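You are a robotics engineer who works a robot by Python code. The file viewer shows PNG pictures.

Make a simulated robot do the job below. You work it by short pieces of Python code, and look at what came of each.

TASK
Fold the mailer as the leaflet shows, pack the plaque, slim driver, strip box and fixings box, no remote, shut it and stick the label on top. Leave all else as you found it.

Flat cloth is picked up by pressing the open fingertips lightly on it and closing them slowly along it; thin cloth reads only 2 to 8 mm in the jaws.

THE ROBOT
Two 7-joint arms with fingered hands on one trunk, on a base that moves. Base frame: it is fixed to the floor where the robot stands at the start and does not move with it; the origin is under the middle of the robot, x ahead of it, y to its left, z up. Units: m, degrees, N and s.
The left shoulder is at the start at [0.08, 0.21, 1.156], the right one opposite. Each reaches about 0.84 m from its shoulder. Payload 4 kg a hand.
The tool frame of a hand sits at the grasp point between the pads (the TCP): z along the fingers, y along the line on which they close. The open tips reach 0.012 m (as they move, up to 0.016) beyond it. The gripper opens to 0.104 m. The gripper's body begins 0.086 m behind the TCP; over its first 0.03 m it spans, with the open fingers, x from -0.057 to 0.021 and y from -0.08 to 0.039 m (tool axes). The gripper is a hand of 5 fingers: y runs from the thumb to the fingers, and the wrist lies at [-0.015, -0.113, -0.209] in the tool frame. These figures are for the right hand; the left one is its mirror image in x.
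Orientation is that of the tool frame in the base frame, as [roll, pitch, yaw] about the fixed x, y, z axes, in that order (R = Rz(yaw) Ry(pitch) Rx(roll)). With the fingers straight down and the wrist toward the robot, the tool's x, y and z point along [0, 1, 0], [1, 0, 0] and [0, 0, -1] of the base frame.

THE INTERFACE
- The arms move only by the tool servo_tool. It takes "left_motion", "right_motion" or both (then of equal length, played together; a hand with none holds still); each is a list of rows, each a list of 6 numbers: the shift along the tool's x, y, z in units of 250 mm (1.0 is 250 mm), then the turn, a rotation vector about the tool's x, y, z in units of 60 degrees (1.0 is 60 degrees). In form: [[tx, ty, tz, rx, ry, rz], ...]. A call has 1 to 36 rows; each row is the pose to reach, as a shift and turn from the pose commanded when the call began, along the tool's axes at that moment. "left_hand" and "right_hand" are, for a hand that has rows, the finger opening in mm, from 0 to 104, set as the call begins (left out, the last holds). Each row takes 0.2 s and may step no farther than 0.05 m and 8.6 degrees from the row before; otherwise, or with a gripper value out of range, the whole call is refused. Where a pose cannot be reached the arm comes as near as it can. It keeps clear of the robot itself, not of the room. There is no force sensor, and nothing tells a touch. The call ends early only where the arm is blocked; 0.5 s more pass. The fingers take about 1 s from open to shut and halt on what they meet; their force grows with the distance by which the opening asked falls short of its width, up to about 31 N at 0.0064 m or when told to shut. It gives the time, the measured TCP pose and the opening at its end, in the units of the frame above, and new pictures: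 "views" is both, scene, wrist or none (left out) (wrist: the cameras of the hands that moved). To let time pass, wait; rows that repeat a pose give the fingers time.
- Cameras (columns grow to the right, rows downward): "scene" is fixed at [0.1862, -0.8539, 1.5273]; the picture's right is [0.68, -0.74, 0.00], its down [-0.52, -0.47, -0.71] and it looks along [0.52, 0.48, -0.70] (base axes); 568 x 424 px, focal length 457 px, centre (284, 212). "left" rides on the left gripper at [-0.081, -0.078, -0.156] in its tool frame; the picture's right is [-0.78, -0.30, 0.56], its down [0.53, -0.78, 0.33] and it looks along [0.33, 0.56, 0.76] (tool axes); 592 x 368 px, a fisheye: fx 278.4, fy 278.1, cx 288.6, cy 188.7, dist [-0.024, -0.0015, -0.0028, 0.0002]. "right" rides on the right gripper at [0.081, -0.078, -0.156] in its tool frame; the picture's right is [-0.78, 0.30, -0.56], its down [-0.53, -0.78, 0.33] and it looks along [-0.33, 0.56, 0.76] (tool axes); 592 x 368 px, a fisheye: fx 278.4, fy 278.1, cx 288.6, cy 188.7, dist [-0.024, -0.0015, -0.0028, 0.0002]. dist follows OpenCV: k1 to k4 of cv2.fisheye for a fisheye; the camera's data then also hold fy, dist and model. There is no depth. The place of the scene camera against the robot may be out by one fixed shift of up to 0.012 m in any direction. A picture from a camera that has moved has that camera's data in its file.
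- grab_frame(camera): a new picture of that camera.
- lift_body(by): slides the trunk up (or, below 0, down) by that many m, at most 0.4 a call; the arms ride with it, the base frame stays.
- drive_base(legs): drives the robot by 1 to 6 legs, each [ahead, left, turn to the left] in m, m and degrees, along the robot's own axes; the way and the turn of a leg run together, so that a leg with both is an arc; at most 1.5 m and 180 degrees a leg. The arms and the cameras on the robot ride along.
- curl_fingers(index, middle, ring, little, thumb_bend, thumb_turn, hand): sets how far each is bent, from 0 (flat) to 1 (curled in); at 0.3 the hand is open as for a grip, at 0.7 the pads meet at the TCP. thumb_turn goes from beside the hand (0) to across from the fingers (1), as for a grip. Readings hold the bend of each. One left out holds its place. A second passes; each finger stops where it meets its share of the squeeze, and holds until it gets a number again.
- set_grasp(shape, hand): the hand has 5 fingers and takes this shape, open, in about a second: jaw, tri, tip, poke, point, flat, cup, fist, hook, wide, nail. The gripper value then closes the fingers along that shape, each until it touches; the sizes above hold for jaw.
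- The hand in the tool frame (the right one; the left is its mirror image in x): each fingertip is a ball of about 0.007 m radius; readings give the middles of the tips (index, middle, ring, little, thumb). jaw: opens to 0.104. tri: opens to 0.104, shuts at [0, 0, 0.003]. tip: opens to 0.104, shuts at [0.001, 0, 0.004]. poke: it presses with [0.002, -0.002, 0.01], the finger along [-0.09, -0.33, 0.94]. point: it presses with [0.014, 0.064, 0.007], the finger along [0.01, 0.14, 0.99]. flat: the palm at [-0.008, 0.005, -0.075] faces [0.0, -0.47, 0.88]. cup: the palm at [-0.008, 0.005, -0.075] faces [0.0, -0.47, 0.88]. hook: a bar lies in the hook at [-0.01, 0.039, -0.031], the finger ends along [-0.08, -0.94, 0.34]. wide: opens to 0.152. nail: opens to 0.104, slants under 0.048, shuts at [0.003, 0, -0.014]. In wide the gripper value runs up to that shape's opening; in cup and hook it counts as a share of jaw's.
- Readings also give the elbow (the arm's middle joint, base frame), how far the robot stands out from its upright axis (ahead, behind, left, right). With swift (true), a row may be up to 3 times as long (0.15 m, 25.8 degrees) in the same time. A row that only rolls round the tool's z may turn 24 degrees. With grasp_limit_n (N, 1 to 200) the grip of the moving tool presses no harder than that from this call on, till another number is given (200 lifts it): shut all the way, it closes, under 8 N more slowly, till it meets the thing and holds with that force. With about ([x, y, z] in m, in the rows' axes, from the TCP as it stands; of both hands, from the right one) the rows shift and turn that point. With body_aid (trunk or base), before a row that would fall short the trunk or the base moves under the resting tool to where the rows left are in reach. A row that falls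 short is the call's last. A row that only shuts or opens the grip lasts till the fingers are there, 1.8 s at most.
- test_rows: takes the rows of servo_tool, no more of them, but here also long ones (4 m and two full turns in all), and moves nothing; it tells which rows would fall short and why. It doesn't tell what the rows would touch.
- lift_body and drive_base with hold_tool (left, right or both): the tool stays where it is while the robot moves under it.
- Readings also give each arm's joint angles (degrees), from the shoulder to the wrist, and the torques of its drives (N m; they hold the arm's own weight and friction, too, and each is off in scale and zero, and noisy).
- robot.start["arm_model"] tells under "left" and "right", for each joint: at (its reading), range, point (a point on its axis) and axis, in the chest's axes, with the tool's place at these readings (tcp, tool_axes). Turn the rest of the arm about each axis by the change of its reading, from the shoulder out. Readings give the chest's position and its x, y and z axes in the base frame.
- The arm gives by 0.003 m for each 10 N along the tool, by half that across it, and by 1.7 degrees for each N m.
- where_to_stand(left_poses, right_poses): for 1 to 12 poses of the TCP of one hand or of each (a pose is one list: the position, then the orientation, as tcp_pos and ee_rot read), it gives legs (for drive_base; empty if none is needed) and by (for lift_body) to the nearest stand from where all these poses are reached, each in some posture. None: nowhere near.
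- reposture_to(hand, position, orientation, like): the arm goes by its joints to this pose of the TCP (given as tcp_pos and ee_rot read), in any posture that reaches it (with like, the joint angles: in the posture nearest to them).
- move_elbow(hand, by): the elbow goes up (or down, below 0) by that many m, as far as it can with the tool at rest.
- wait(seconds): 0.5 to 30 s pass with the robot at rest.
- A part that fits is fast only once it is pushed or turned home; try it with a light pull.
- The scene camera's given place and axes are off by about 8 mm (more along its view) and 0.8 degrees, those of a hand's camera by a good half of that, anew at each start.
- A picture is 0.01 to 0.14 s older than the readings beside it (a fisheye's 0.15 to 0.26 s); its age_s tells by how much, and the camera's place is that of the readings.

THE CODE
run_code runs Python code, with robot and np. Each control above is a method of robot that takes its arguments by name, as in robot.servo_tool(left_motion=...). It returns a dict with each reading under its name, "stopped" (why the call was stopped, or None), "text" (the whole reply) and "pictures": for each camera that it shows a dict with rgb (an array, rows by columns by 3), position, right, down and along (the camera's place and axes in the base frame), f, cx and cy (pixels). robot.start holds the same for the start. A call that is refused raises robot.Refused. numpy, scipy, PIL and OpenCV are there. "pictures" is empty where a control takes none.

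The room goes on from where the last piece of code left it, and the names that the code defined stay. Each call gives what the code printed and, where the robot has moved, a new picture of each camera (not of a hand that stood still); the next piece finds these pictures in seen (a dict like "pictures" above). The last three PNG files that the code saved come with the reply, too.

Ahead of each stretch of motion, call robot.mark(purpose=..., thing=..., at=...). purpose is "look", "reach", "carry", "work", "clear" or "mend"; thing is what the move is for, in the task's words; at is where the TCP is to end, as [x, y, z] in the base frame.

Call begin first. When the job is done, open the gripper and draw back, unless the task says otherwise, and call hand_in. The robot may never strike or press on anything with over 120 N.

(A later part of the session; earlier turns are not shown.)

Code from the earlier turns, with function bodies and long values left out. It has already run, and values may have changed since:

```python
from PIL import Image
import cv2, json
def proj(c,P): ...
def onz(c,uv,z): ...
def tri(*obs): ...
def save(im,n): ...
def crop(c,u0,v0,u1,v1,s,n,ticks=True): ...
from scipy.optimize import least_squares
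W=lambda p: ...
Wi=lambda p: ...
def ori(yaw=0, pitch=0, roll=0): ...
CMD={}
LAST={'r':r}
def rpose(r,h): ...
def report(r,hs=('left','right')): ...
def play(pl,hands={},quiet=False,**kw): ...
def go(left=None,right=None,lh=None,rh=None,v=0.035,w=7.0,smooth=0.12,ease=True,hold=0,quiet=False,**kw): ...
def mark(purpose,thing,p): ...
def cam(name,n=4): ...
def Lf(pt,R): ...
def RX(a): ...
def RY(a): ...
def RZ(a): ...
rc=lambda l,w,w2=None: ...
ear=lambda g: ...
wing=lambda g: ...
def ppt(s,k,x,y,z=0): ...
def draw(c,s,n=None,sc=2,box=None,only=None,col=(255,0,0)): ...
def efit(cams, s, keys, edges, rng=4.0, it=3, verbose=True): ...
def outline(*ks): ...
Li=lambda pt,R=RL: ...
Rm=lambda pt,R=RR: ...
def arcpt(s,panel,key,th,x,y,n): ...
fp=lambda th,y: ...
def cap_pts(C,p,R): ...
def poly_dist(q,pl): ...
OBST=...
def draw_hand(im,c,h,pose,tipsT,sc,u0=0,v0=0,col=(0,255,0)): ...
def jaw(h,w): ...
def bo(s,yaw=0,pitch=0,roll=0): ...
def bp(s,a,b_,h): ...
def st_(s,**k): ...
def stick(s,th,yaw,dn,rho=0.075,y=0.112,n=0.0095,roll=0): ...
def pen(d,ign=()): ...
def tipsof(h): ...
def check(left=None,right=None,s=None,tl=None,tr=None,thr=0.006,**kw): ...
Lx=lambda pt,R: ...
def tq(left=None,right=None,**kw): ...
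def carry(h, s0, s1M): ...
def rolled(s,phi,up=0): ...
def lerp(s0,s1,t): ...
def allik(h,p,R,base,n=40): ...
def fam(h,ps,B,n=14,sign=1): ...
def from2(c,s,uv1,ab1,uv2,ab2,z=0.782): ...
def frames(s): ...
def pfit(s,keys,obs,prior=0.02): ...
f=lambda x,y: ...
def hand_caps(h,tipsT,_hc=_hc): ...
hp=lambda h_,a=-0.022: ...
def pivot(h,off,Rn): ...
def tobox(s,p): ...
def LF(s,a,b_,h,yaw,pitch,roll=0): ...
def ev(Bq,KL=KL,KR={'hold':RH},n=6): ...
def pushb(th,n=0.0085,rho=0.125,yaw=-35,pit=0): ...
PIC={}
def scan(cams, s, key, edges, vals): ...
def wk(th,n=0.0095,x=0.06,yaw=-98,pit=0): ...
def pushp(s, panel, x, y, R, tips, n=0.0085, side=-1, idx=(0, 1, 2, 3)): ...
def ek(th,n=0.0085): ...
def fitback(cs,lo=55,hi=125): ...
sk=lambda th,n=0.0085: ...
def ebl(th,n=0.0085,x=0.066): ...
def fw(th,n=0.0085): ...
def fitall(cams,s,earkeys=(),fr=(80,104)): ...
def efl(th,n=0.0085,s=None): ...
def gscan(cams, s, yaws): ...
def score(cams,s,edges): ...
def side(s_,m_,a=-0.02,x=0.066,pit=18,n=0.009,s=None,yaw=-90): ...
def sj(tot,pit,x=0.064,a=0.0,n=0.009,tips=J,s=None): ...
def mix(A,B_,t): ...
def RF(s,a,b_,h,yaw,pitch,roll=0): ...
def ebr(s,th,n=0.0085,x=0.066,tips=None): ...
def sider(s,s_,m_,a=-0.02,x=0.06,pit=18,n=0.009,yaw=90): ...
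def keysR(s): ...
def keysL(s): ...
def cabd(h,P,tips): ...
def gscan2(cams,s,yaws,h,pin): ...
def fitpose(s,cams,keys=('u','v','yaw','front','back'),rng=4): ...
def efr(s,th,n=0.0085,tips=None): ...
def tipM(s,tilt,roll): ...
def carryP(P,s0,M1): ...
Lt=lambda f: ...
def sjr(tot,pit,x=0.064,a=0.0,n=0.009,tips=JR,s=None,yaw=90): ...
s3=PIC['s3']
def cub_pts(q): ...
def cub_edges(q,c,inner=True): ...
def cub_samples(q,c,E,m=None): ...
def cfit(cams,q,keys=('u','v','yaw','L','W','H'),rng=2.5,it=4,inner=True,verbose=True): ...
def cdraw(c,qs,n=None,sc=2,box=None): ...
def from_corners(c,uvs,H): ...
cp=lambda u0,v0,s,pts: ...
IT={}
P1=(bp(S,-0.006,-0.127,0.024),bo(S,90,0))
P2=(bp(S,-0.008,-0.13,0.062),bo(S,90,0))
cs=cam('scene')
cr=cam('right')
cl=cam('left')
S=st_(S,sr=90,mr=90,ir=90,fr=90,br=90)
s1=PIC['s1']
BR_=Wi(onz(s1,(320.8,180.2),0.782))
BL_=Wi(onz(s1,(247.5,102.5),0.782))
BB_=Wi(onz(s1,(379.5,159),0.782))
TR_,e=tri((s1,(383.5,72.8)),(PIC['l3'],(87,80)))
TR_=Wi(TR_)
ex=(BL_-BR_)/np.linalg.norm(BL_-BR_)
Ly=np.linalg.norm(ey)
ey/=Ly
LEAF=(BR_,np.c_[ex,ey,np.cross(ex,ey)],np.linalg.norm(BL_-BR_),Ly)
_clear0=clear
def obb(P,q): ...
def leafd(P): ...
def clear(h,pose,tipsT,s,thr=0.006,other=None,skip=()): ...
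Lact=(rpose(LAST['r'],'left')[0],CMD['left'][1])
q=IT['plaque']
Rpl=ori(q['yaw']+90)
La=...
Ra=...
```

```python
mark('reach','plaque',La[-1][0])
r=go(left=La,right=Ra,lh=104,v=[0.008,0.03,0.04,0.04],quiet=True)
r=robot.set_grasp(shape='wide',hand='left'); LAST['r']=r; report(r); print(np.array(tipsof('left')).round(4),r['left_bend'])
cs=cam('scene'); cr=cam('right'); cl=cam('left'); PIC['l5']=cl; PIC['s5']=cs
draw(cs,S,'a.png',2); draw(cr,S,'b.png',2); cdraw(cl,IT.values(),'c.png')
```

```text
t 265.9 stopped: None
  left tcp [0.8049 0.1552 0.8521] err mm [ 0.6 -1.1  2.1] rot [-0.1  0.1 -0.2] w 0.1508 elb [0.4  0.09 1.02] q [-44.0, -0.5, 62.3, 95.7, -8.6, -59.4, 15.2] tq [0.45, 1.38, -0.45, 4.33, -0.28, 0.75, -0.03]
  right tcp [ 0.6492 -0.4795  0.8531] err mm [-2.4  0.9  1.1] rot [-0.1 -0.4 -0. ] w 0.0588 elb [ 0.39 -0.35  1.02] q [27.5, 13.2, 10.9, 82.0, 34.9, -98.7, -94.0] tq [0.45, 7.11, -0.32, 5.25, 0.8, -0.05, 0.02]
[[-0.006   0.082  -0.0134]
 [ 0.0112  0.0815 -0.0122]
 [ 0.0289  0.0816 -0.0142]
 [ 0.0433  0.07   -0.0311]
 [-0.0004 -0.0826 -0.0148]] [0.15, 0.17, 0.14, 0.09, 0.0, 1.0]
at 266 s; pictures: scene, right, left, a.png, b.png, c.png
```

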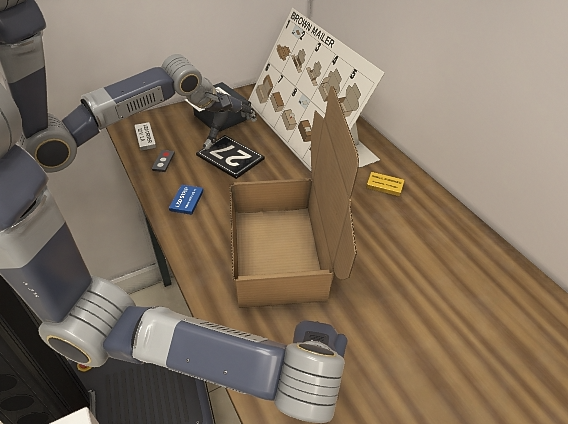

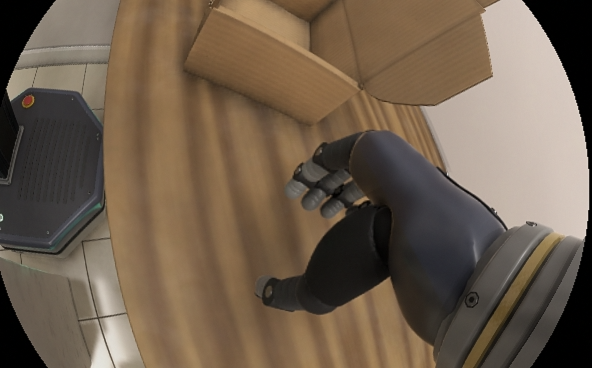

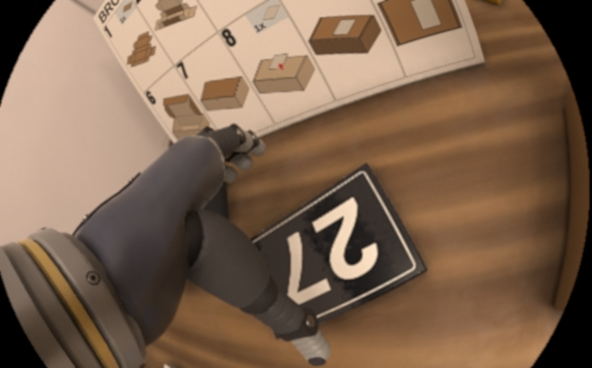

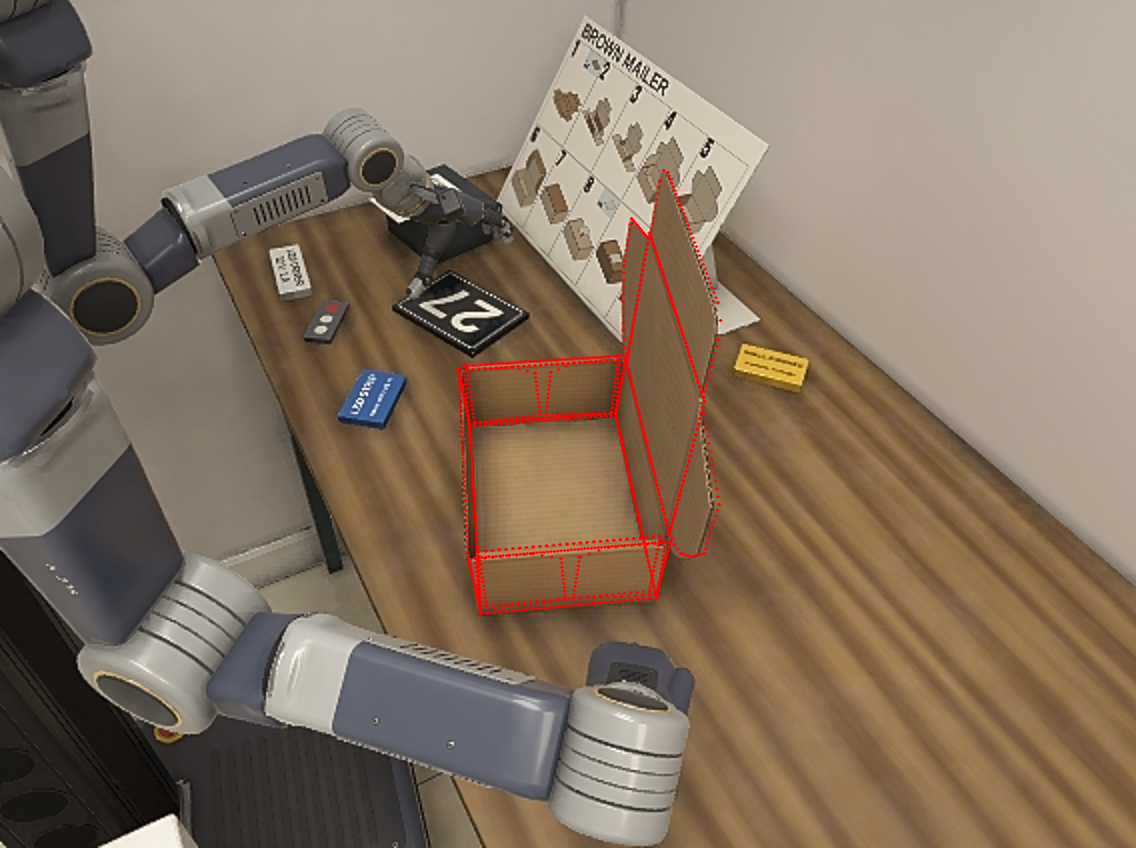

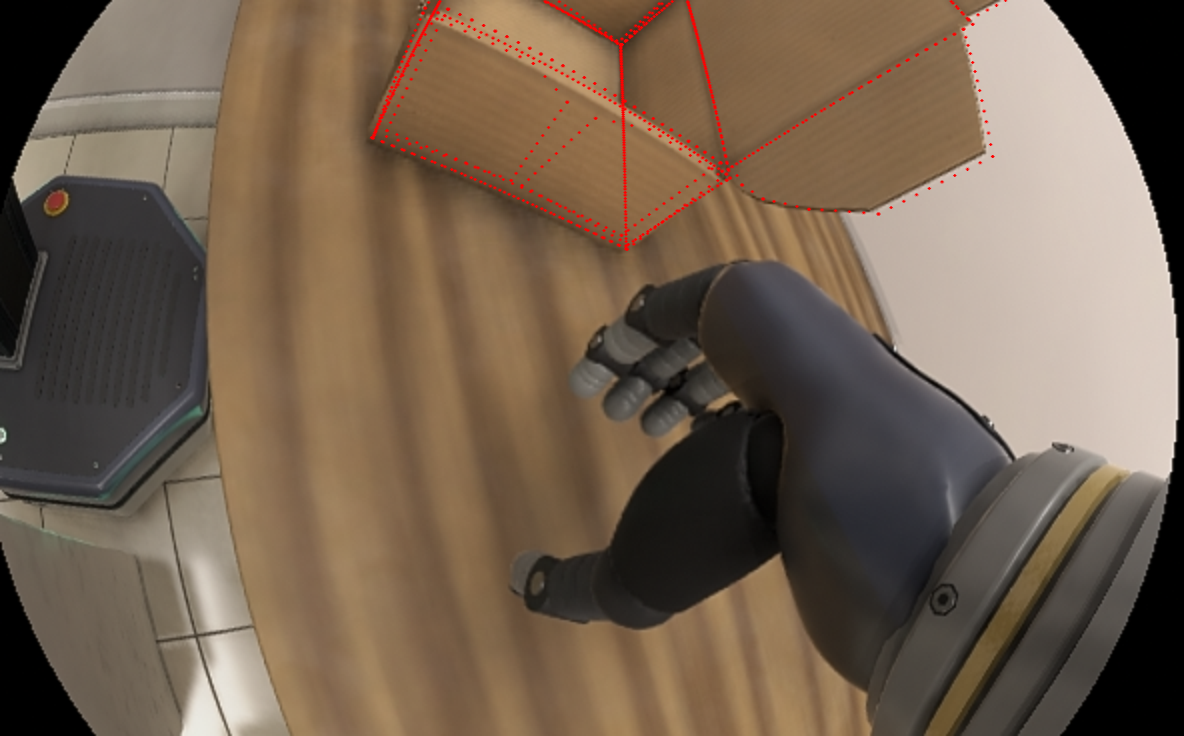

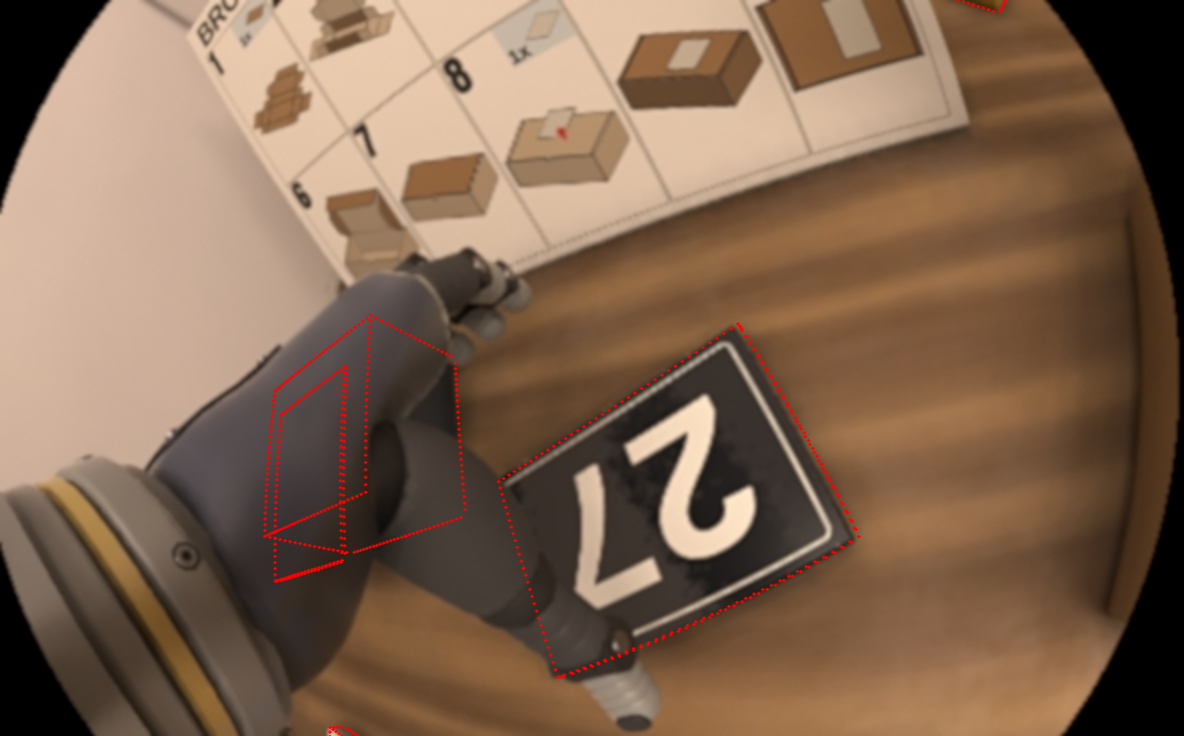

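```python
q=dict(IT['plaque']); q['H']=0.007
q=cfit([cl],q,keys=('u','v','yaw','W'),rng=2,inner=False); print(q)
# white border corners for the top height
for a,b_ in (((729/2-.25,341/2-.25),cp(180,75,9,[(735,733)])[0]),((832/2-.25,533/2-.25),cp(180,75,9,[(503,890)])[0])):
    p,e=tri((cl,a),(cs,b_)); print(Wi(p),e)
IT['plaque'].update(u=(q['u']+0.8025)/2,v=(q['v']+0.161)/2,yaw=q['yaw'])
q=IT['plaque']; Rpl=ori(q['yaw']+90,1.0,-3)
print((Rpl@[0.03,0,0]).round(4))
Pg=np.array([q['u'],q['v'],0.808])-Rpl@[0.005,0,0]
mark('reach','plaque',Pg)
r=go(left=[(Pg,Rpl)],lh=124,v=0.016,views='wrist'); print(np.array(tipsof('left')).round(4),r['left_bend'])
p,R=rpose(r,'left'); Tp=p+np.array(tipsof('left'))@R.T; print(((Tp-[q['u'],q['v'],0.78])@RZ(q['yaw']+90)).round(4))
cl=cam('left'); cdraw(cl,IT.values(),'c.png')
```

```text
{'u': 0.8002, 'v': 0.1625, 'yaw': -68.5856, 'L': 0.15, 'W': 0.1075, 'H': 0.007} n 99 med 0.27
{'u': 0.8002121175480883, 'v': 0.1624785403345043, 'yaw': -68.58560084612442, 'L': 0.15, 'W': 0.10751677351366404, 'H': 0.007}
[0.8718 0.1156 0.7899] [8.690776910244383e-05, 8.889019876279868e-05]
[0.7814 0.0808 0.7904] [4.8230482103118674e-05, 4.4900752803262714e-05]
[-0.0109  0.0279 -0.0016]
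t 267.2 stopped: None
  left tcp [0.8016 0.1564 0.8091] err mm [-1.6 -0.7  0.8] rot [-0.3  0.1 -0.1] w 0.1244 elb [0.38 0.1  1.01] q [-43.8, -4.7, 60.4, 89.0, -4.2, -49.3, 18.8] tq [0.28, 0.75, -0.22, 4.7, -0.23, 0.74, -0.01]
  right tcp [ 0.6493 -0.4794  0.8531] err mm [-2.3  1.   1.1] rot [-0.1 -0.4 -0. ] w 0.0588 elb [ 0.39 -0.35  1.02] q [27.5, 13.2, 10.9, 82.0, 34.9, -98.7, -94.0] tq [0.42, 7.21, -0.19, 5.29, 0.8, -0.08, 0.03]
[[-0.0059  0.0643 -0.0008]
 [ 0.0107  0.0673 -0.0031]
 [ 0.0278  0.0685 -0.0065]
 [ 0.0427  0.0669 -0.0261]
 [-0.0004 -0.0611 -0.0004]] [0.28, 0.26, 0.23, 0.17, 0.05, 1.0]
[[ 0.0625 -0.011   0.0311]
 [ 0.0655  0.0057  0.0325]
 [ 0.0667  0.023   0.035 ]
 [ 0.0648  0.039   0.0537]
 [-0.0629 -0.0054  0.0287]]
at 267 s; pictures: scene, left, c.png
```

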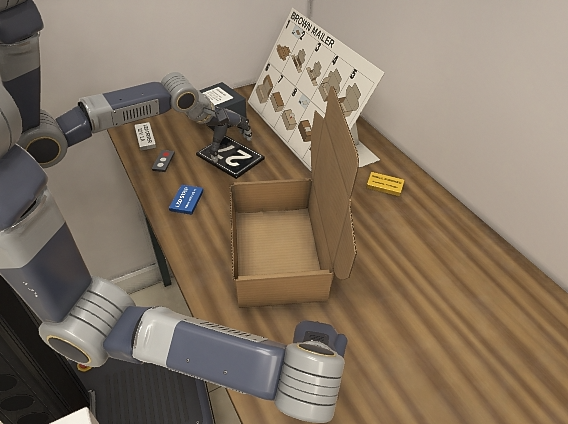

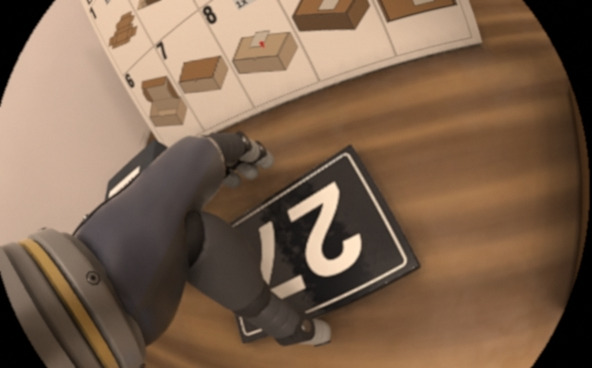

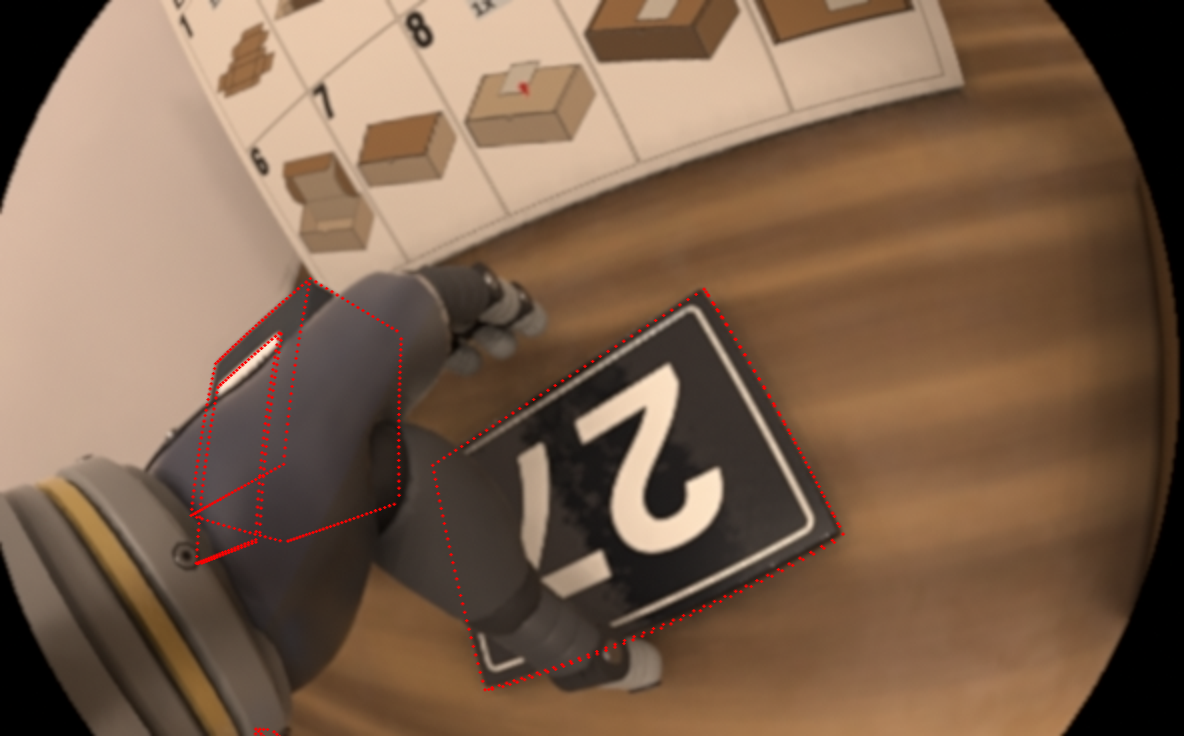

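```python
Rpl=ori(q['yaw']+90,0.0,-3)
Pg=np.array([q['u']+0.001,q['v']+0.0005,0.7868])-Rpl@[0.005,0,0]; Pg[2]=0.7868
mark('reach','plaque',Pg)
r=go(left=[(Pg,Rpl)],lh=138,v=0.008,quiet=True)
def rel(h,q,ang=90):
    p,R=rpose(LAST['r'],h); Tp=p+np.array(tipsof(h))@R.T; return ((Tp-[q['u'],q['v'],0.78])@RZ(q['yaw']+ang)).round(4)
report(r,['left']); print(rel('left',q))
T0=np.array(r['left_joint torques'])
r=play({'left':[CMD['left']]},{'left':0},views='wrist'); print(rel('left',q),r['left_bend'])
cl=cam('left'); cdraw(cl,IT.values(),'c.png')
```

```text
t 268.4 stopped: None
  left tcp [0.8038 0.1574 0.79  ] err mm [-0.3 -0.2  3.2] rot [-0.  -0.2 -0.1] w 0.138 elb [0.39 0.1  1.01] q [-43.1, -3.1, 61.2, 84.7, -4.5, -46.4, 17.2] tq [0.79, 1.79, -0.17, 4.52, -0.34, 0.76, -0.05]
[[ 0.0765 -0.0103  0.0186]
 [ 0.0771  0.0062  0.0162]
 [ 0.077   0.0232  0.0196]
 [ 0.0728  0.0398  0.0391]
 [-0.0761 -0.0044  0.0174]]
t 270.3 stopped: None
  left tcp [0.8041 0.1571 0.7908] err mm [-0.1 -0.5  4. ] rot [ 0.3 -0.7 -0.1] w 0.1122 elb [0.39 0.1  1.01] q [-43.2, -3.4, 61.0, 84.9, -4.7, -46.1, 17.6] tq [-0.04, 0.64, -0.38, 3.23, -0.2, 0.25, 0.01]
  right tcp [ 0.649  -0.4795  0.853 ] err mm [-2.6  0.9  1. ] rot [ 0.  -0.4 -0. ] w 0.0588 elb [ 0.39 -0.35  1.02] q [27.5, 13.3, 10.9, 81.9, 34.9, -98.7, -94.0] tq [0.38, 7.55, -0.31, 5.16, 0.79, -0.06, 0.03]
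[[ 0.0612 -0.0116  0.0103]
 [ 0.0604  0.0051  0.0077]
 [ 0.0589  0.0226  0.0098]
 [ 0.0559  0.0382  0.0281]
 [-0.0651 -0.0048  0.0115]] [0.3, 0.3, 0.31, 0.32, 0.15, 0.97]
at 270 s; pictures: scene, left, c.png
```

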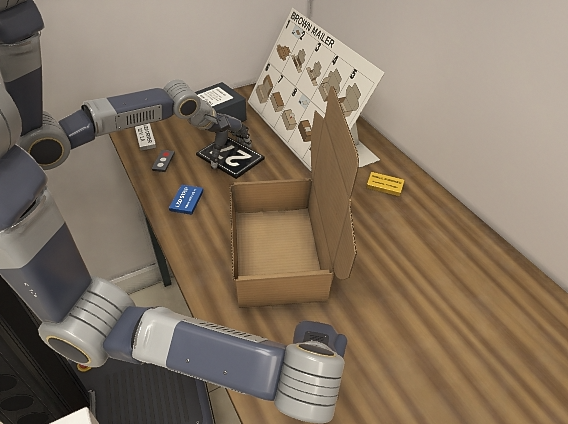

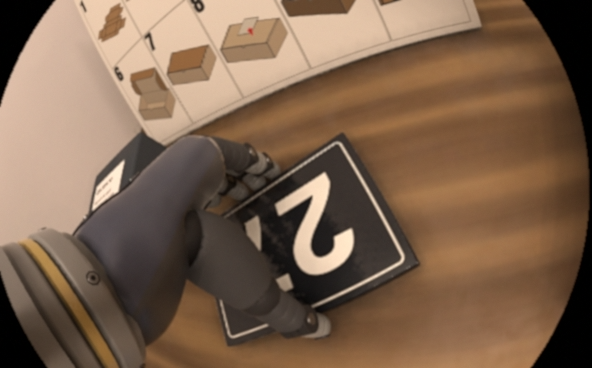

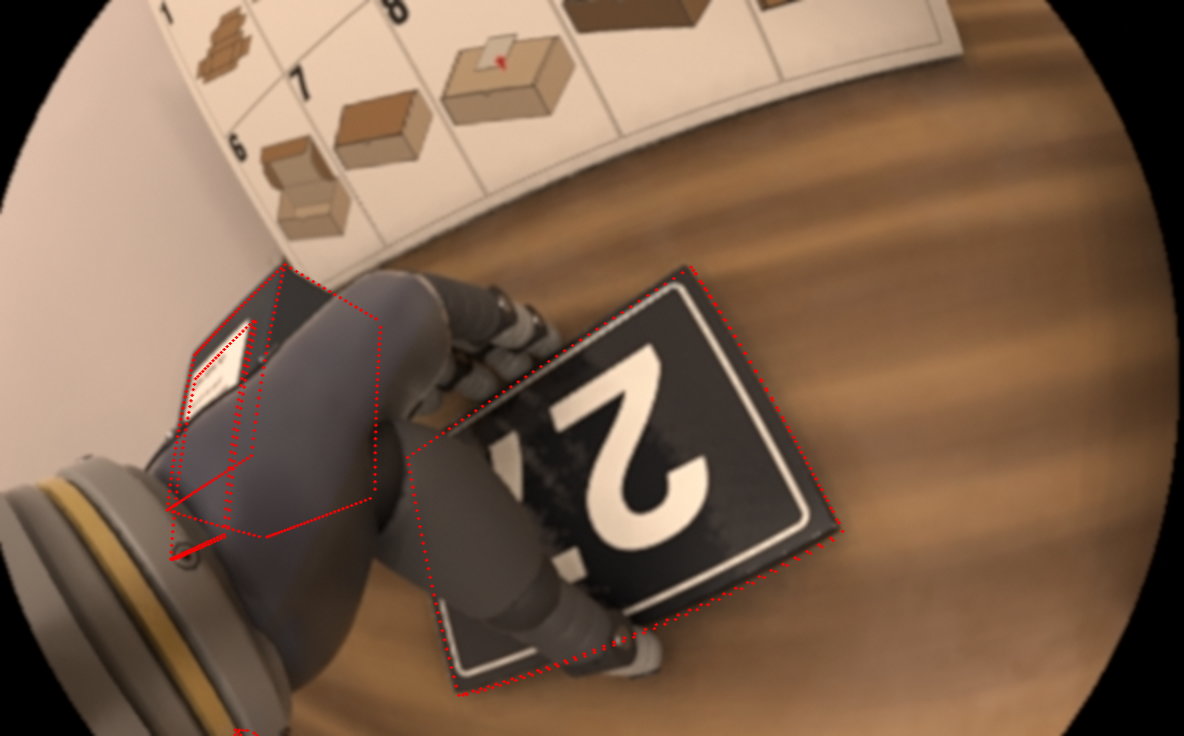

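```python
Rpl=ori(q['yaw']+90,1.5,-3)
Pg2=Pg+[0,0,-0.0045]
mark('reach','plaque',Pg2)
r=play({'left':[CMD['left'],(Pg2,Rpl)]},{'left':122},quiet=True); report(r,['left']); print(rel('left',q))
r=play({'left':[CMD['left']]},{'left':0},views='wrist'); print(rel('left',q),r['left_bend'])
cl=cam('left'); cdraw(cl,IT.values(),'c.png')
```

```text
t 276.0 stopped: None
  left tcp [0.8032 0.1565 0.7847] err mm [-1.  -1.1  2.4] rot [-0.1 -0.  -0.3] w 0.118 elb [0.38 0.11 1.01] q [-47.8, -5.5, 63.0, 84.2, -5.2, -44.0, 21.3] tq [0.95, 0.77, -0.03, 3.87, -0.16, 0.39, -0.1]
[[ 0.0653 -0.0115  0.0076]
 [ 0.0684  0.0053  0.0073]
 [ 0.0687  0.0212  0.0097]
 [ 0.0655  0.0382  0.0288]
 [-0.0694 -0.0061  0.0071]]
t 276.7 stopped: None
  left tcp [0.8046 0.1569 0.7867] err mm [ 0.4 -0.7  4.4] rot [-0.  -0.4 -0.2] w 0.1119 elb [0.38 0.11 1.01] q [-47.7, -5.7, 62.7, 84.4, -5.4, -43.7, 21.8] tq [0.04, -0.27, -0.54, 2.38, -0.04, -0.16, -0.02]
  right tcp [ 0.649  -0.4796  0.8531] err mm [-2.7  0.7  1.1] rot [-0.  -0.5 -0.1] w 0.0588 elb [ 0.39 -0.35  1.01] q [27.5, 13.3, 10.9, 82.0, 34.9, -98.8, -93.9] tq [0.36, 7.37, -0.31, 5.07, 0.81, -0.02, 0.02]
[[ 0.0595 -0.0116  0.0056]
 [ 0.0676  0.0052  0.0077]
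 [ 0.0625  0.0213  0.008 ]
 [ 0.0548  0.0387  0.0238]
 [-0.0666 -0.0054  0.008 ]] [0.3, 0.26, 0.29, 0.34, 0.07, 0.97]
at 277 s; pictures: scene, left, c.png
```

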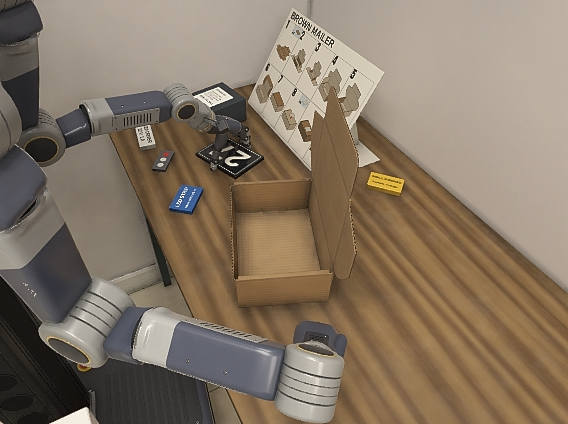

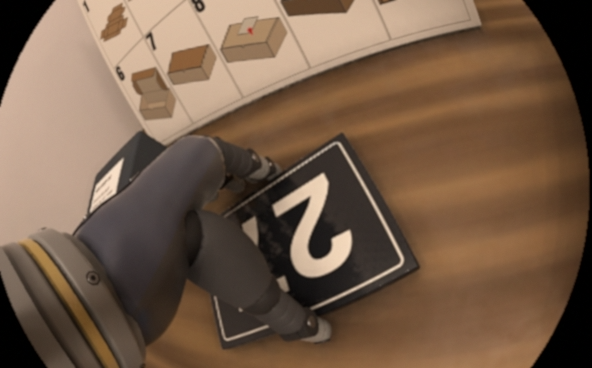

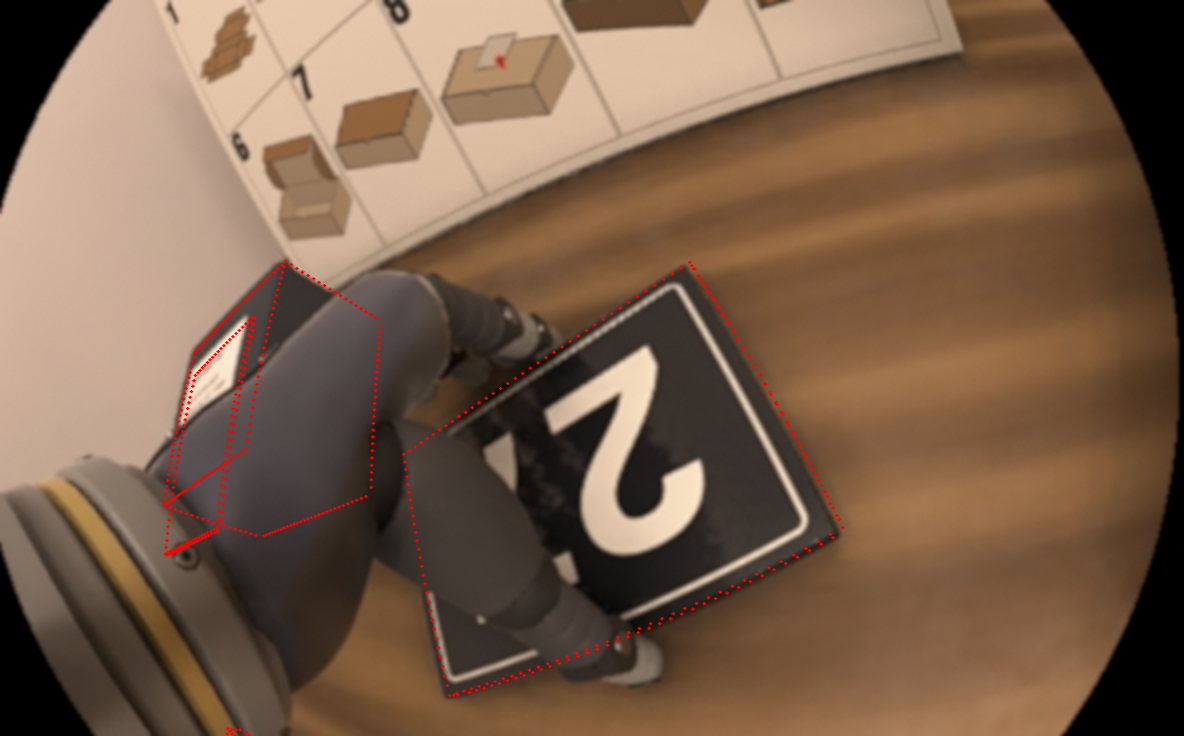

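```python
mark('carry','plaque',Pg2+[0,0,0.02])
r=play({'left':[(Pg2+[0,0,0.003],Rpl),(Pg2+[0,0,0.0055],Rpl)]},{'left':0},quiet=True); report(r,['left']); print(rel('left',q),r['left_bend'])
print(r['text'][:1500])
```

```text
t 277.6 stopped: None
  left tcp [0.8035 0.1577 0.7912] err mm [-0.6  0.1  3.4] rot [ 0.1 -0.2 -0.2] w 0.11 elb [0.38 0.11 1.02] q [-47.6, -5.8, 62.5, 85.2, -5.3, -44.6, 21.7] tq [0.55, 1.08, 0.13, 3.98, -0.09, 0.47, -0.08]
[[ 0.0557 -0.0109  0.0111]
 [ 0.0608  0.0062  0.0093]
 [ 0.0557  0.0217  0.0114]
 [ 0.0517  0.0384  0.0268]
 [-0.0658 -0.0039  0.0106]] [0.33, 0.3, 0.33, 0.37, 0.09, 0.97]
time: 277.6
left_tcp_pos: [0.8109, -0.1139, 0.7912]
left_ee_rot: [178.3, 3.0, 92.1]
left_grip_width: 0.11
left_shape: wide
left_bend: [0.33, 0.3, 0.33, 0.37, 0.09, 0.97]
left_fingertips: [[-0.0061, 0.0551, 0.0021], [0.0111, 0.0601, 0.0031], [0.0264, 0.0551, 0.0001], [0.0423, 0.0515, -0.0163], [0.0004, -0.0663, -0.0014]]
left_joint angles: [-47.6, -5.8, 62.5, 85.2, -5.3, -44.6, 21.7]
left_joint torques: [0.55, 1.08, 0.13, 3.98, -0.09, 0.47, -0.08]
left_elbow: [0.3982, -0.0206, 1.0167]
right_tcp_pos: [0.4565, -0.6655, 0.8532]
right_ee_rot: [179.7, 0.4, 121.0]
right_grip_width: 0.0588
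right_shape: jaw
right_bend: [0.47, 0.48, 0.47, 0.47, 0.48, 1.0]
right_fingertips: [[0.0067, 0.0374, 0.0039], [-0.0114, 0.0359, 0.0026], [-0.0288, 0.0376, 0.0003], [-0.0425, 0.0399, -0.0119], [0.0, -0.0379, 0.004]]
right_joint angles: [27.5, 13.3, 10.9, 82.1, 34.9, -98.8, -93.9]
right_joint torques: [0.45, 6.88, -0.22, 5.41, 0.8, -0.05, 0.02]
right_elbow: [0.2503, -0.4601, 1.0128]
left joints allow a turn about the tool's z of: [20.0, -170.0]
trunk travel left (down, up): [-0.687, 0.153]
robot x, y, heading: [0.2493, -0.2067, -29.0]
stands out: [0.51, 0.27, 0.418, 0.475]
chest position: [0.2537, -0.2015, 1.3113]
chest axes: [[0.8742, -0.4856, -0.0015], [0.4856, 0.8742, 0.0003], [0.0012, -0.001, 1.0]]
at 278 s; pictures: scene
```

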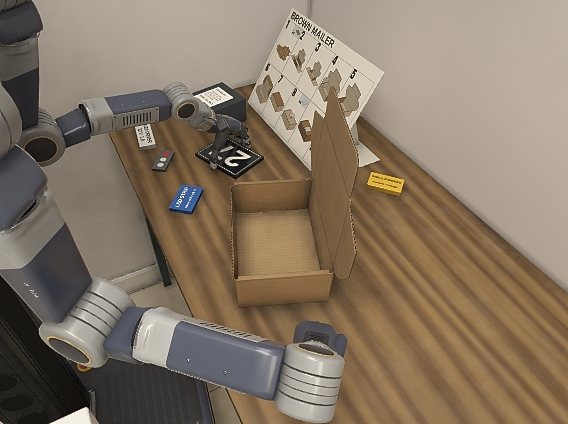

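```python
c0=cam('left')
r=play({'left':[(Pg2+[0,0,z],Rpl) for z in (0.009,0.014,0.021,0.028)]},{},views='wrist'); print(rel('left',q),r['left_bend'])
cl=cam('left'); save(np.hstack([c0['rgb'][100:368,180:460],cl['rgb'][100:368,180:460]]).repeat(2,0).repeat(2,1),'c.png')
```

```text
t 279.0 stopped: None
  left tcp [0.8031 0.1588 0.8132] err mm [-1.   1.3  2.9] rot [-0.2 -0.1 -0.2] w 0.0268 elb [0.38 0.11 1.01] q [-47.1, -6.0, 62.6, 89.7, -4.1, -49.1, 20.4] tq [0.44, 0.52, -0.11, 4.31, -0.28, 0.75, -0.06]
  right tcp [ 0.6509 -0.4804  0.8529] err mm [-0.8  0.   0.9] rot [ 0.  -0.4 -0.1] w 0.0588 elb [ 0.39 -0.35  1.01] q [27.5, 13.4, 10.9, 81.9, 34.9, -98.8, -93.9] tq [0.44, 6.97, -0.15, 5.55, 0.81, -0.08, 0.03]
[[ 0.012  -0.0098  0.0303]
 [ 0.0323  0.007   0.029 ]
 [ 0.0486  0.0251  0.0332]
 [ 0.041   0.0406  0.0442]
 [-0.0142 -0.0035  0.0306]] [0.67, 0.51, 0.39, 0.46, 0.64, 1.0]
at 279 s; pictures: scene, left, c.png
```

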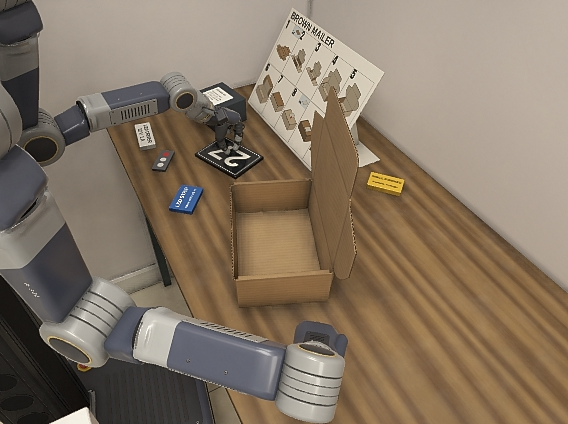

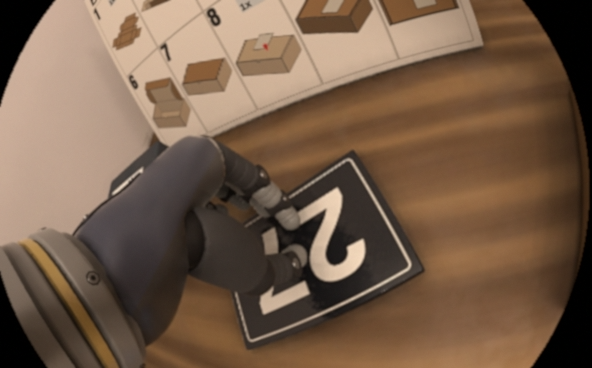

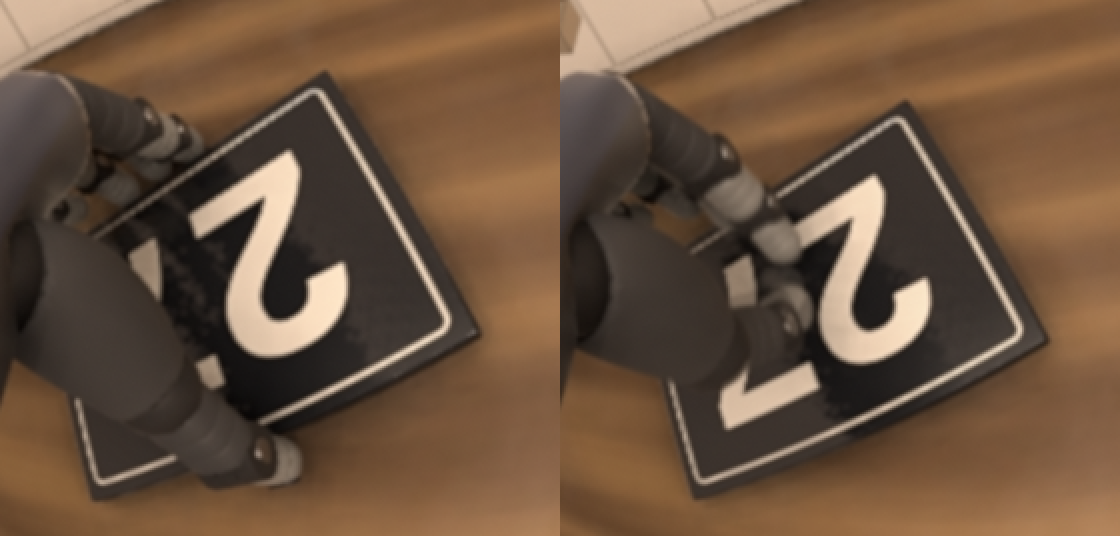

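```python
ims=[]
for c in (c0,PIC['l3'],PIC['l5']):
    im=np.array(Image.fromarray(c['rgb'][110:368,190:360]).resize((170*4,258*4),Image.BICUBIC)); im=(255*(im/255.)**0.6).astype(np.uint8)
    # grid of the tool plane x=0 (thumb) as seen by the hand camera
    cc=dict(c); cc.update(position=np.array([-0.081,-0.078,-0.156]),right=np.array([-0.78,-0.30,0.56]),down=np.array([0.53,-0.78,0.33]),along=np.array([0.33,0.56,0.76]))
    for y in np.arange(-0.09,0.091,0.01):
        P=np.array([[0,y,z] for z in np.arange(-0.05,0.011,0.002)]); uv=(proj(cc,P)-[190,110]+.5)*4
        cv2.polylines(im,[uv.astype(np.int32)],False,(0,255,0) if abs(abs(y)-0.06)>0.001 else (255,0,0),1,cv2.LINE_AA)
    for z in (-0.04,-0.02,0):
        P=np.array([[0,y,z] for y in np.arange(-0.09,0.091,0.005)]); uv=(proj(cc,P)-[190,110]+.5)*4
        cv2.polylines(im,[uv.astype(np.int32)],False,(0,200,255),1,cv2.LINE_AA)
    ims.append(im)
save(np.hstack(ims[:2]),'a.png')
crop(PIC['l3'],195,230,280,360,8,'b.png')
```

```text
at 279 s; pictures: a.png, b.png
```

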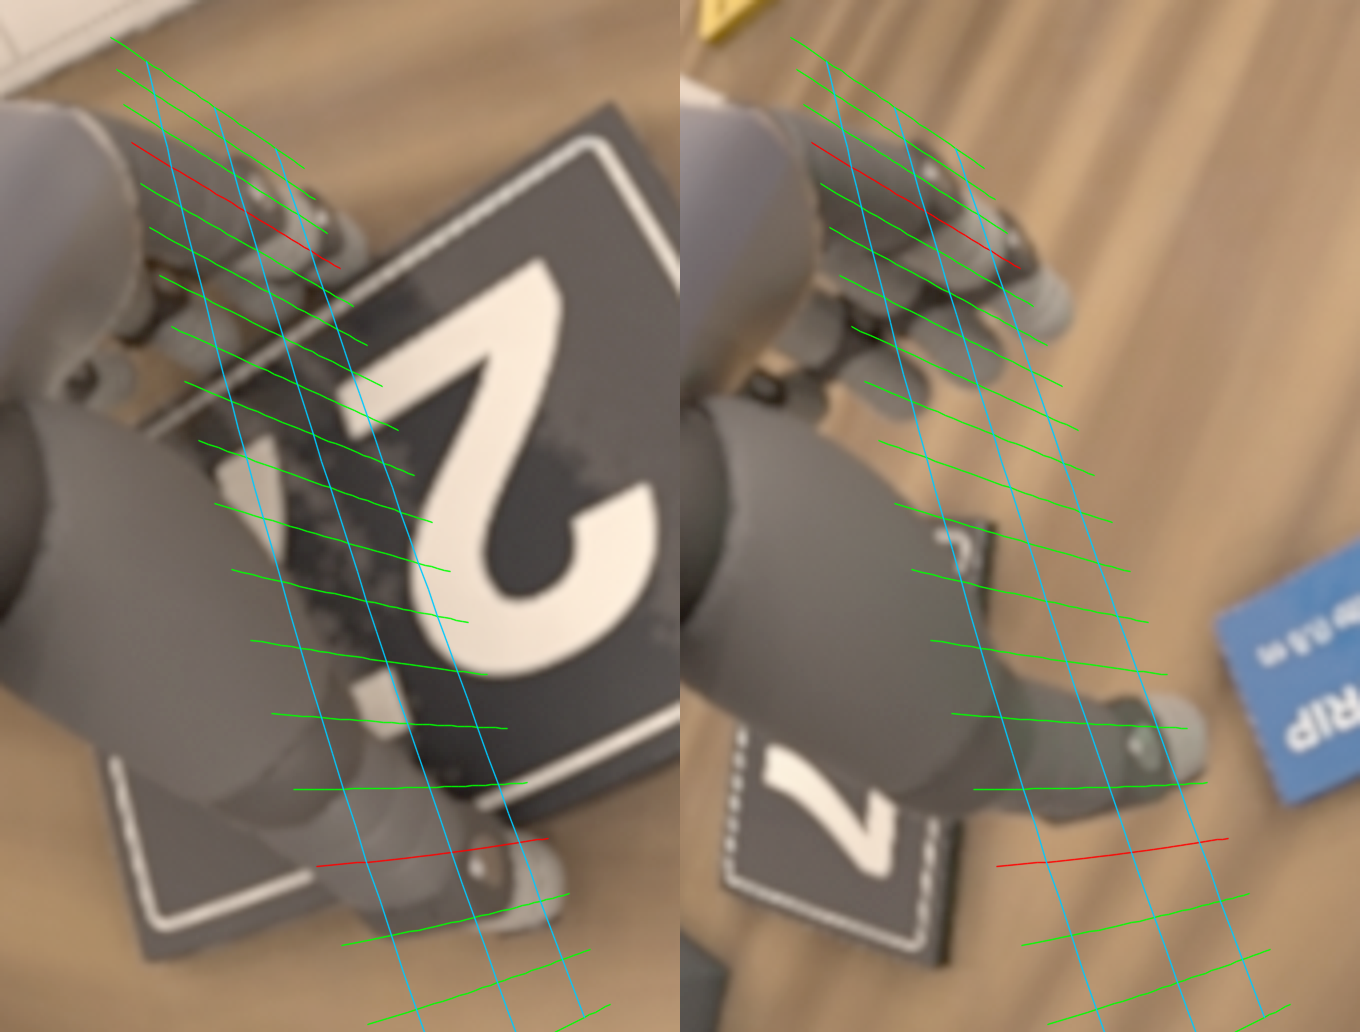

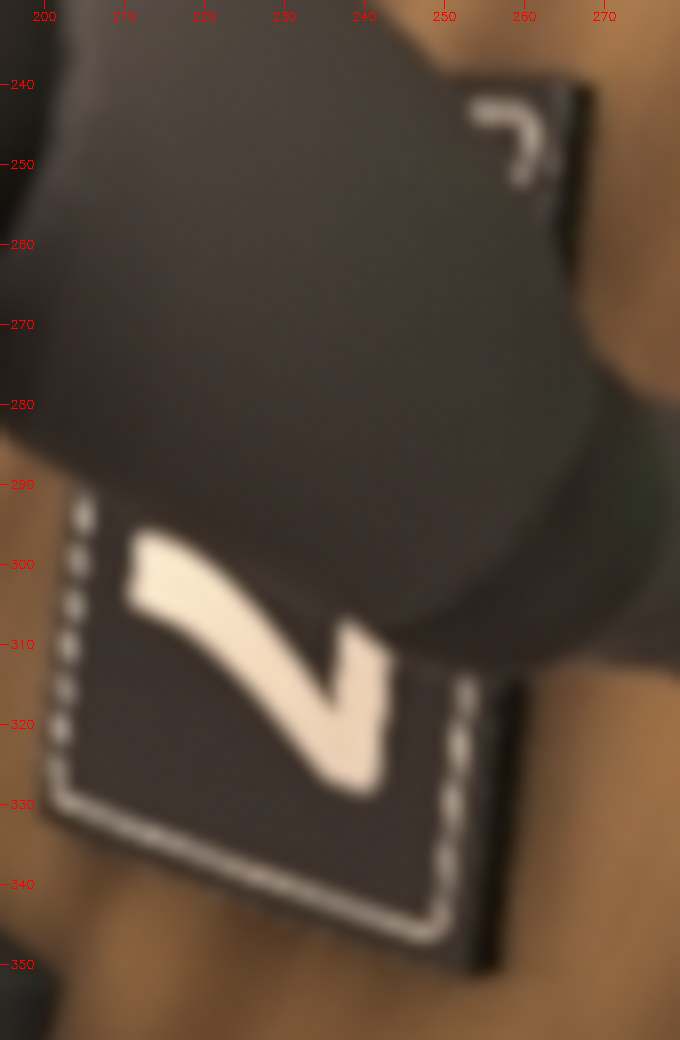

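```python
def border_fit(c,x0,free,Lb=0.136,Wb=0.096,mask=None,it=4):
    # x=(u,v,yaw,z,pitch,roll,Lb,Wb): ridge of the white border line
    g=cv2.GaussianBlur(c['rgb'].astype(np.float32).mean(2),(0,0),0.7); x=np.array(x0,float); sc=np.array([.001,.001,1,.001,1,1,.001,.001]); rng=5
    t=np.linspace(-0.9,0.9,25)
    def pts(x):
        L,Wd=x[6]/2,x[7]/2; A=np.r_[np.c_[t*L,0*t+Wd],np.c_[t*L,0*t-Wd],np.c_[0*t+L,t*Wd],np.c_[0*t-L,t*Wd]]; D=np.r_[np.tile([1,0],(50,1)),np.tile([0,1],(50,1))]
        R=RZ(x[2])@RY(x[4])@RX(x[5]); return np.c_[A,0*A[:,0]]@R.T+[x[0],x[1],x[3]],np.c_[D,0*D[:,0]]@R.T
    for i in range(it):
        P,D=pts(x); uv=proj(c,W(P)); tt=proj(c,W(P+0.001*D))-uv; tt/=np.linalg.norm(tt,axis=1)[:,None]; n=np.c_[-tt[:,1],tt[:,0]]
        ds=np.arange(-rng,rng+.01,0.1); X=(uv[:,None,:]+ds[None,:,None]*n[:,None,:]).astype(np.float32); pr=cv2.remap(g,X[...,0],X[...,1],cv2.INTER_CUBIC)
        j=pr.argmax(1); ok=(pr.max(1)-np.maximum(pr[:,:8].min(1),pr[:,-8:].min(1))>25)&(j>3)&(j<len(ds)-4); tg=uv+ds[j][:,None]*n
        def f(d):
            y=x.copy(); y[free]+=d*sc[free]; return np.r_[((proj(c,W(pts(y)[0]))-tg)*n).sum(1)[ok],d*0.001]
        so=least_squares(f,np.zeros(len(free)),loss='cauchy',f_scale=0.3); x[free]+=so.x*sc[free]; rng=max(3,rng*0.8)
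    print(x.round(4),'n',ok.reshape(4,-1).sum(1),'med',np.median(np.abs(so.fun)).round(2)); return x
cl=cam('left'); q=IT['plaque']
x1=border_fit(cl,[q['u']-0.002,q['v']-0.001,q['yaw'],0.7865,0,0,0.138,0.098],[0,1,2,6,7])
x1b=border_fit(cl,x1,[0,1,2,3,4,5])
x5=border_fit(PIC['l5'],np.r_[q['u'],q['v'],x1[2:]],[0,1,2,3,4,5])
x0_=border_fit(c0,x1,[0,1,2,3,4,5])
xs=border_fit(cam('scene'),x1,[0,1,2]); xs=border_fit(PIC['s4'],x1,[0,1,2,6,7])
```

```text
[  0.7973   0.1665 -67.4557   0.7865   0.       0.       0.1345   0.0992] n [12 25  0 13] med 0.01
[  0.7973   0.1664 -67.481    0.7866  -0.1285  -0.1164   0.1345   0.0992] n [12 25  0 13] med 0.03
[  0.8028   0.1622 -68.5405   0.787    0.0172   0.4546   0.1345   0.0992] n [25 18 25  0] med 0.01
[  0.7971   0.1668 -67.981    0.787   -0.1349   0.021    0.1345   0.0992] n [20 18  0  9] med 0.03
[  0.7999   0.1637 -67.4891   0.7865   0.       0.       0.1345   0.0992] n [ 9 25 25  0] med 0.01
[  0.803    0.1661 -68.4757   0.7865   0.       0.       0.1383   0.0986] n [12 19 24  4] med 0.01
at 280 s; pictures: none, as the robot has not moved
```

```python
IT['plaque'].update(u=0.798,v=0.1634,yaw=-67.5); q=IT['plaque']
Rpl=ori(q['yaw']+90,1.8,-3.5)
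Pg=np.array([q['u']+0.0005,q['v'],0.7885])-Rpl@[0.005,0,0]; Pg[2]=0.7885
mark('mend','plaque',Pg)
P0=CMD['left']; P1=(Pg+[0,0,0.022],Rpl)
r=play({'left':[mix(P0,P1,0.3),mix(P0,P1,0.6),P1,P1,(Pg+[0,0,0.016],Rpl),(Pg+[0,0,0.008],Rpl),(Pg+[0,0,0.002],Rpl),(Pg,Rpl)]},{'left':128},quiet=True); report(r,['left']); print(rel('left',q),r['left_bend'])
r=play({'left':[CMD['left']]},{'left':0},quiet=True,grasp_limit_n=5); report(r,['left']); print(rel('left',q),r['left_bend'])
```

```text
t 282.1 stopped: None
  left tcp [0.8001 0.1587 0.7908] err mm [-0.3 -0.   2.3] rot [ 0.  -0.  -0.3] w 0.1226 elb [0.38 0.12 1.02] q [-46.5, -7.3, 60.3, 86.1, -5.5, -44.9, 24.5] tq [0.46, 0.29, -0.13, 4.62, -0.33, 0.69, -0.02]
[[ 0.0692 -0.0117  0.016 ]
 [ 0.0711  0.0062  0.0162]
 [ 0.0724  0.0233  0.0179]
 [ 0.0682  0.0392  0.0388]
 [-0.0722 -0.0047  0.013 ]] [0.22, 0.24, 0.22, 0.14, 0.0, 1.0]
t 283.2 stopped: None
  left tcp [0.8002 0.1592 0.7903] err mm [-0.3  0.4  1.8] rot [ 0.  -0.  -0.3] w 0.1128 elb [0.38 0.12 1.02] q [-46.5, -7.2, 60.4, 86.0, -5.5, -44.8, 24.4] tq [0.36, 0.56, -0.07, 4.51, -0.29, 0.64, 0.0]
[[ 0.0585 -0.0111  0.0096]
 [ 0.0583  0.0052  0.0076]
 [ 0.0571  0.0228  0.0101]
 [ 0.0563  0.0399  0.0287]
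 [-0.0707 -0.0043  0.0123]] [0.31, 0.31, 0.32, 0.32, 0.0, 1.0]
at 283 s; pictures: scene, left
```

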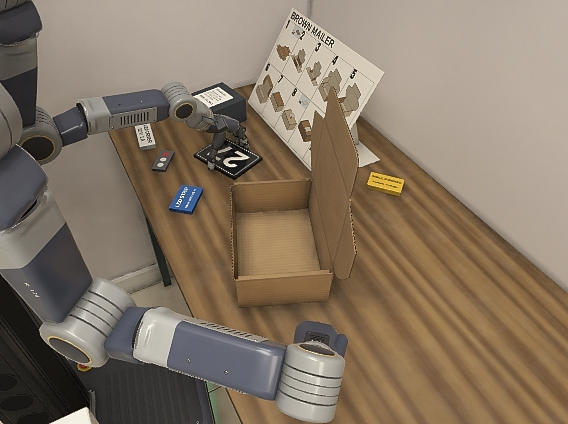

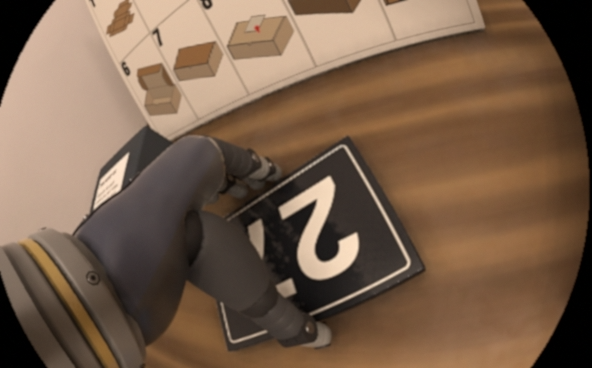

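```python
g=robot.grab_frame(camera='left'); print(g.keys()); print(g['text'][:600])
cl=cam('left'); x2=border_fit(cl,np.r_[q['u']-0.003,q['v']-0.001,x1[2:6],0.1405,0.0992],[0,1,2]); print(((x2[:2]-[q['u'],q['v']])@RZ(q['yaw']+90)[:2,:2]).round(4))
crop(cl,220,120,440,368,4,'a.png'); cs=cam('scene',8); crop(cs,190,115,275,185,12,'b.png')
```

```text
dict_keys(['stopped', 'text', 'taken', 'pictures'])
taken
[  0.7956   0.1624 -67.4984   0.7865   0.       0.       0.1405   0.0992] n [21 18 25  8] med 0.2
[-0.0026  0.    ]
at 284 s; pictures: a.png, b.png
```

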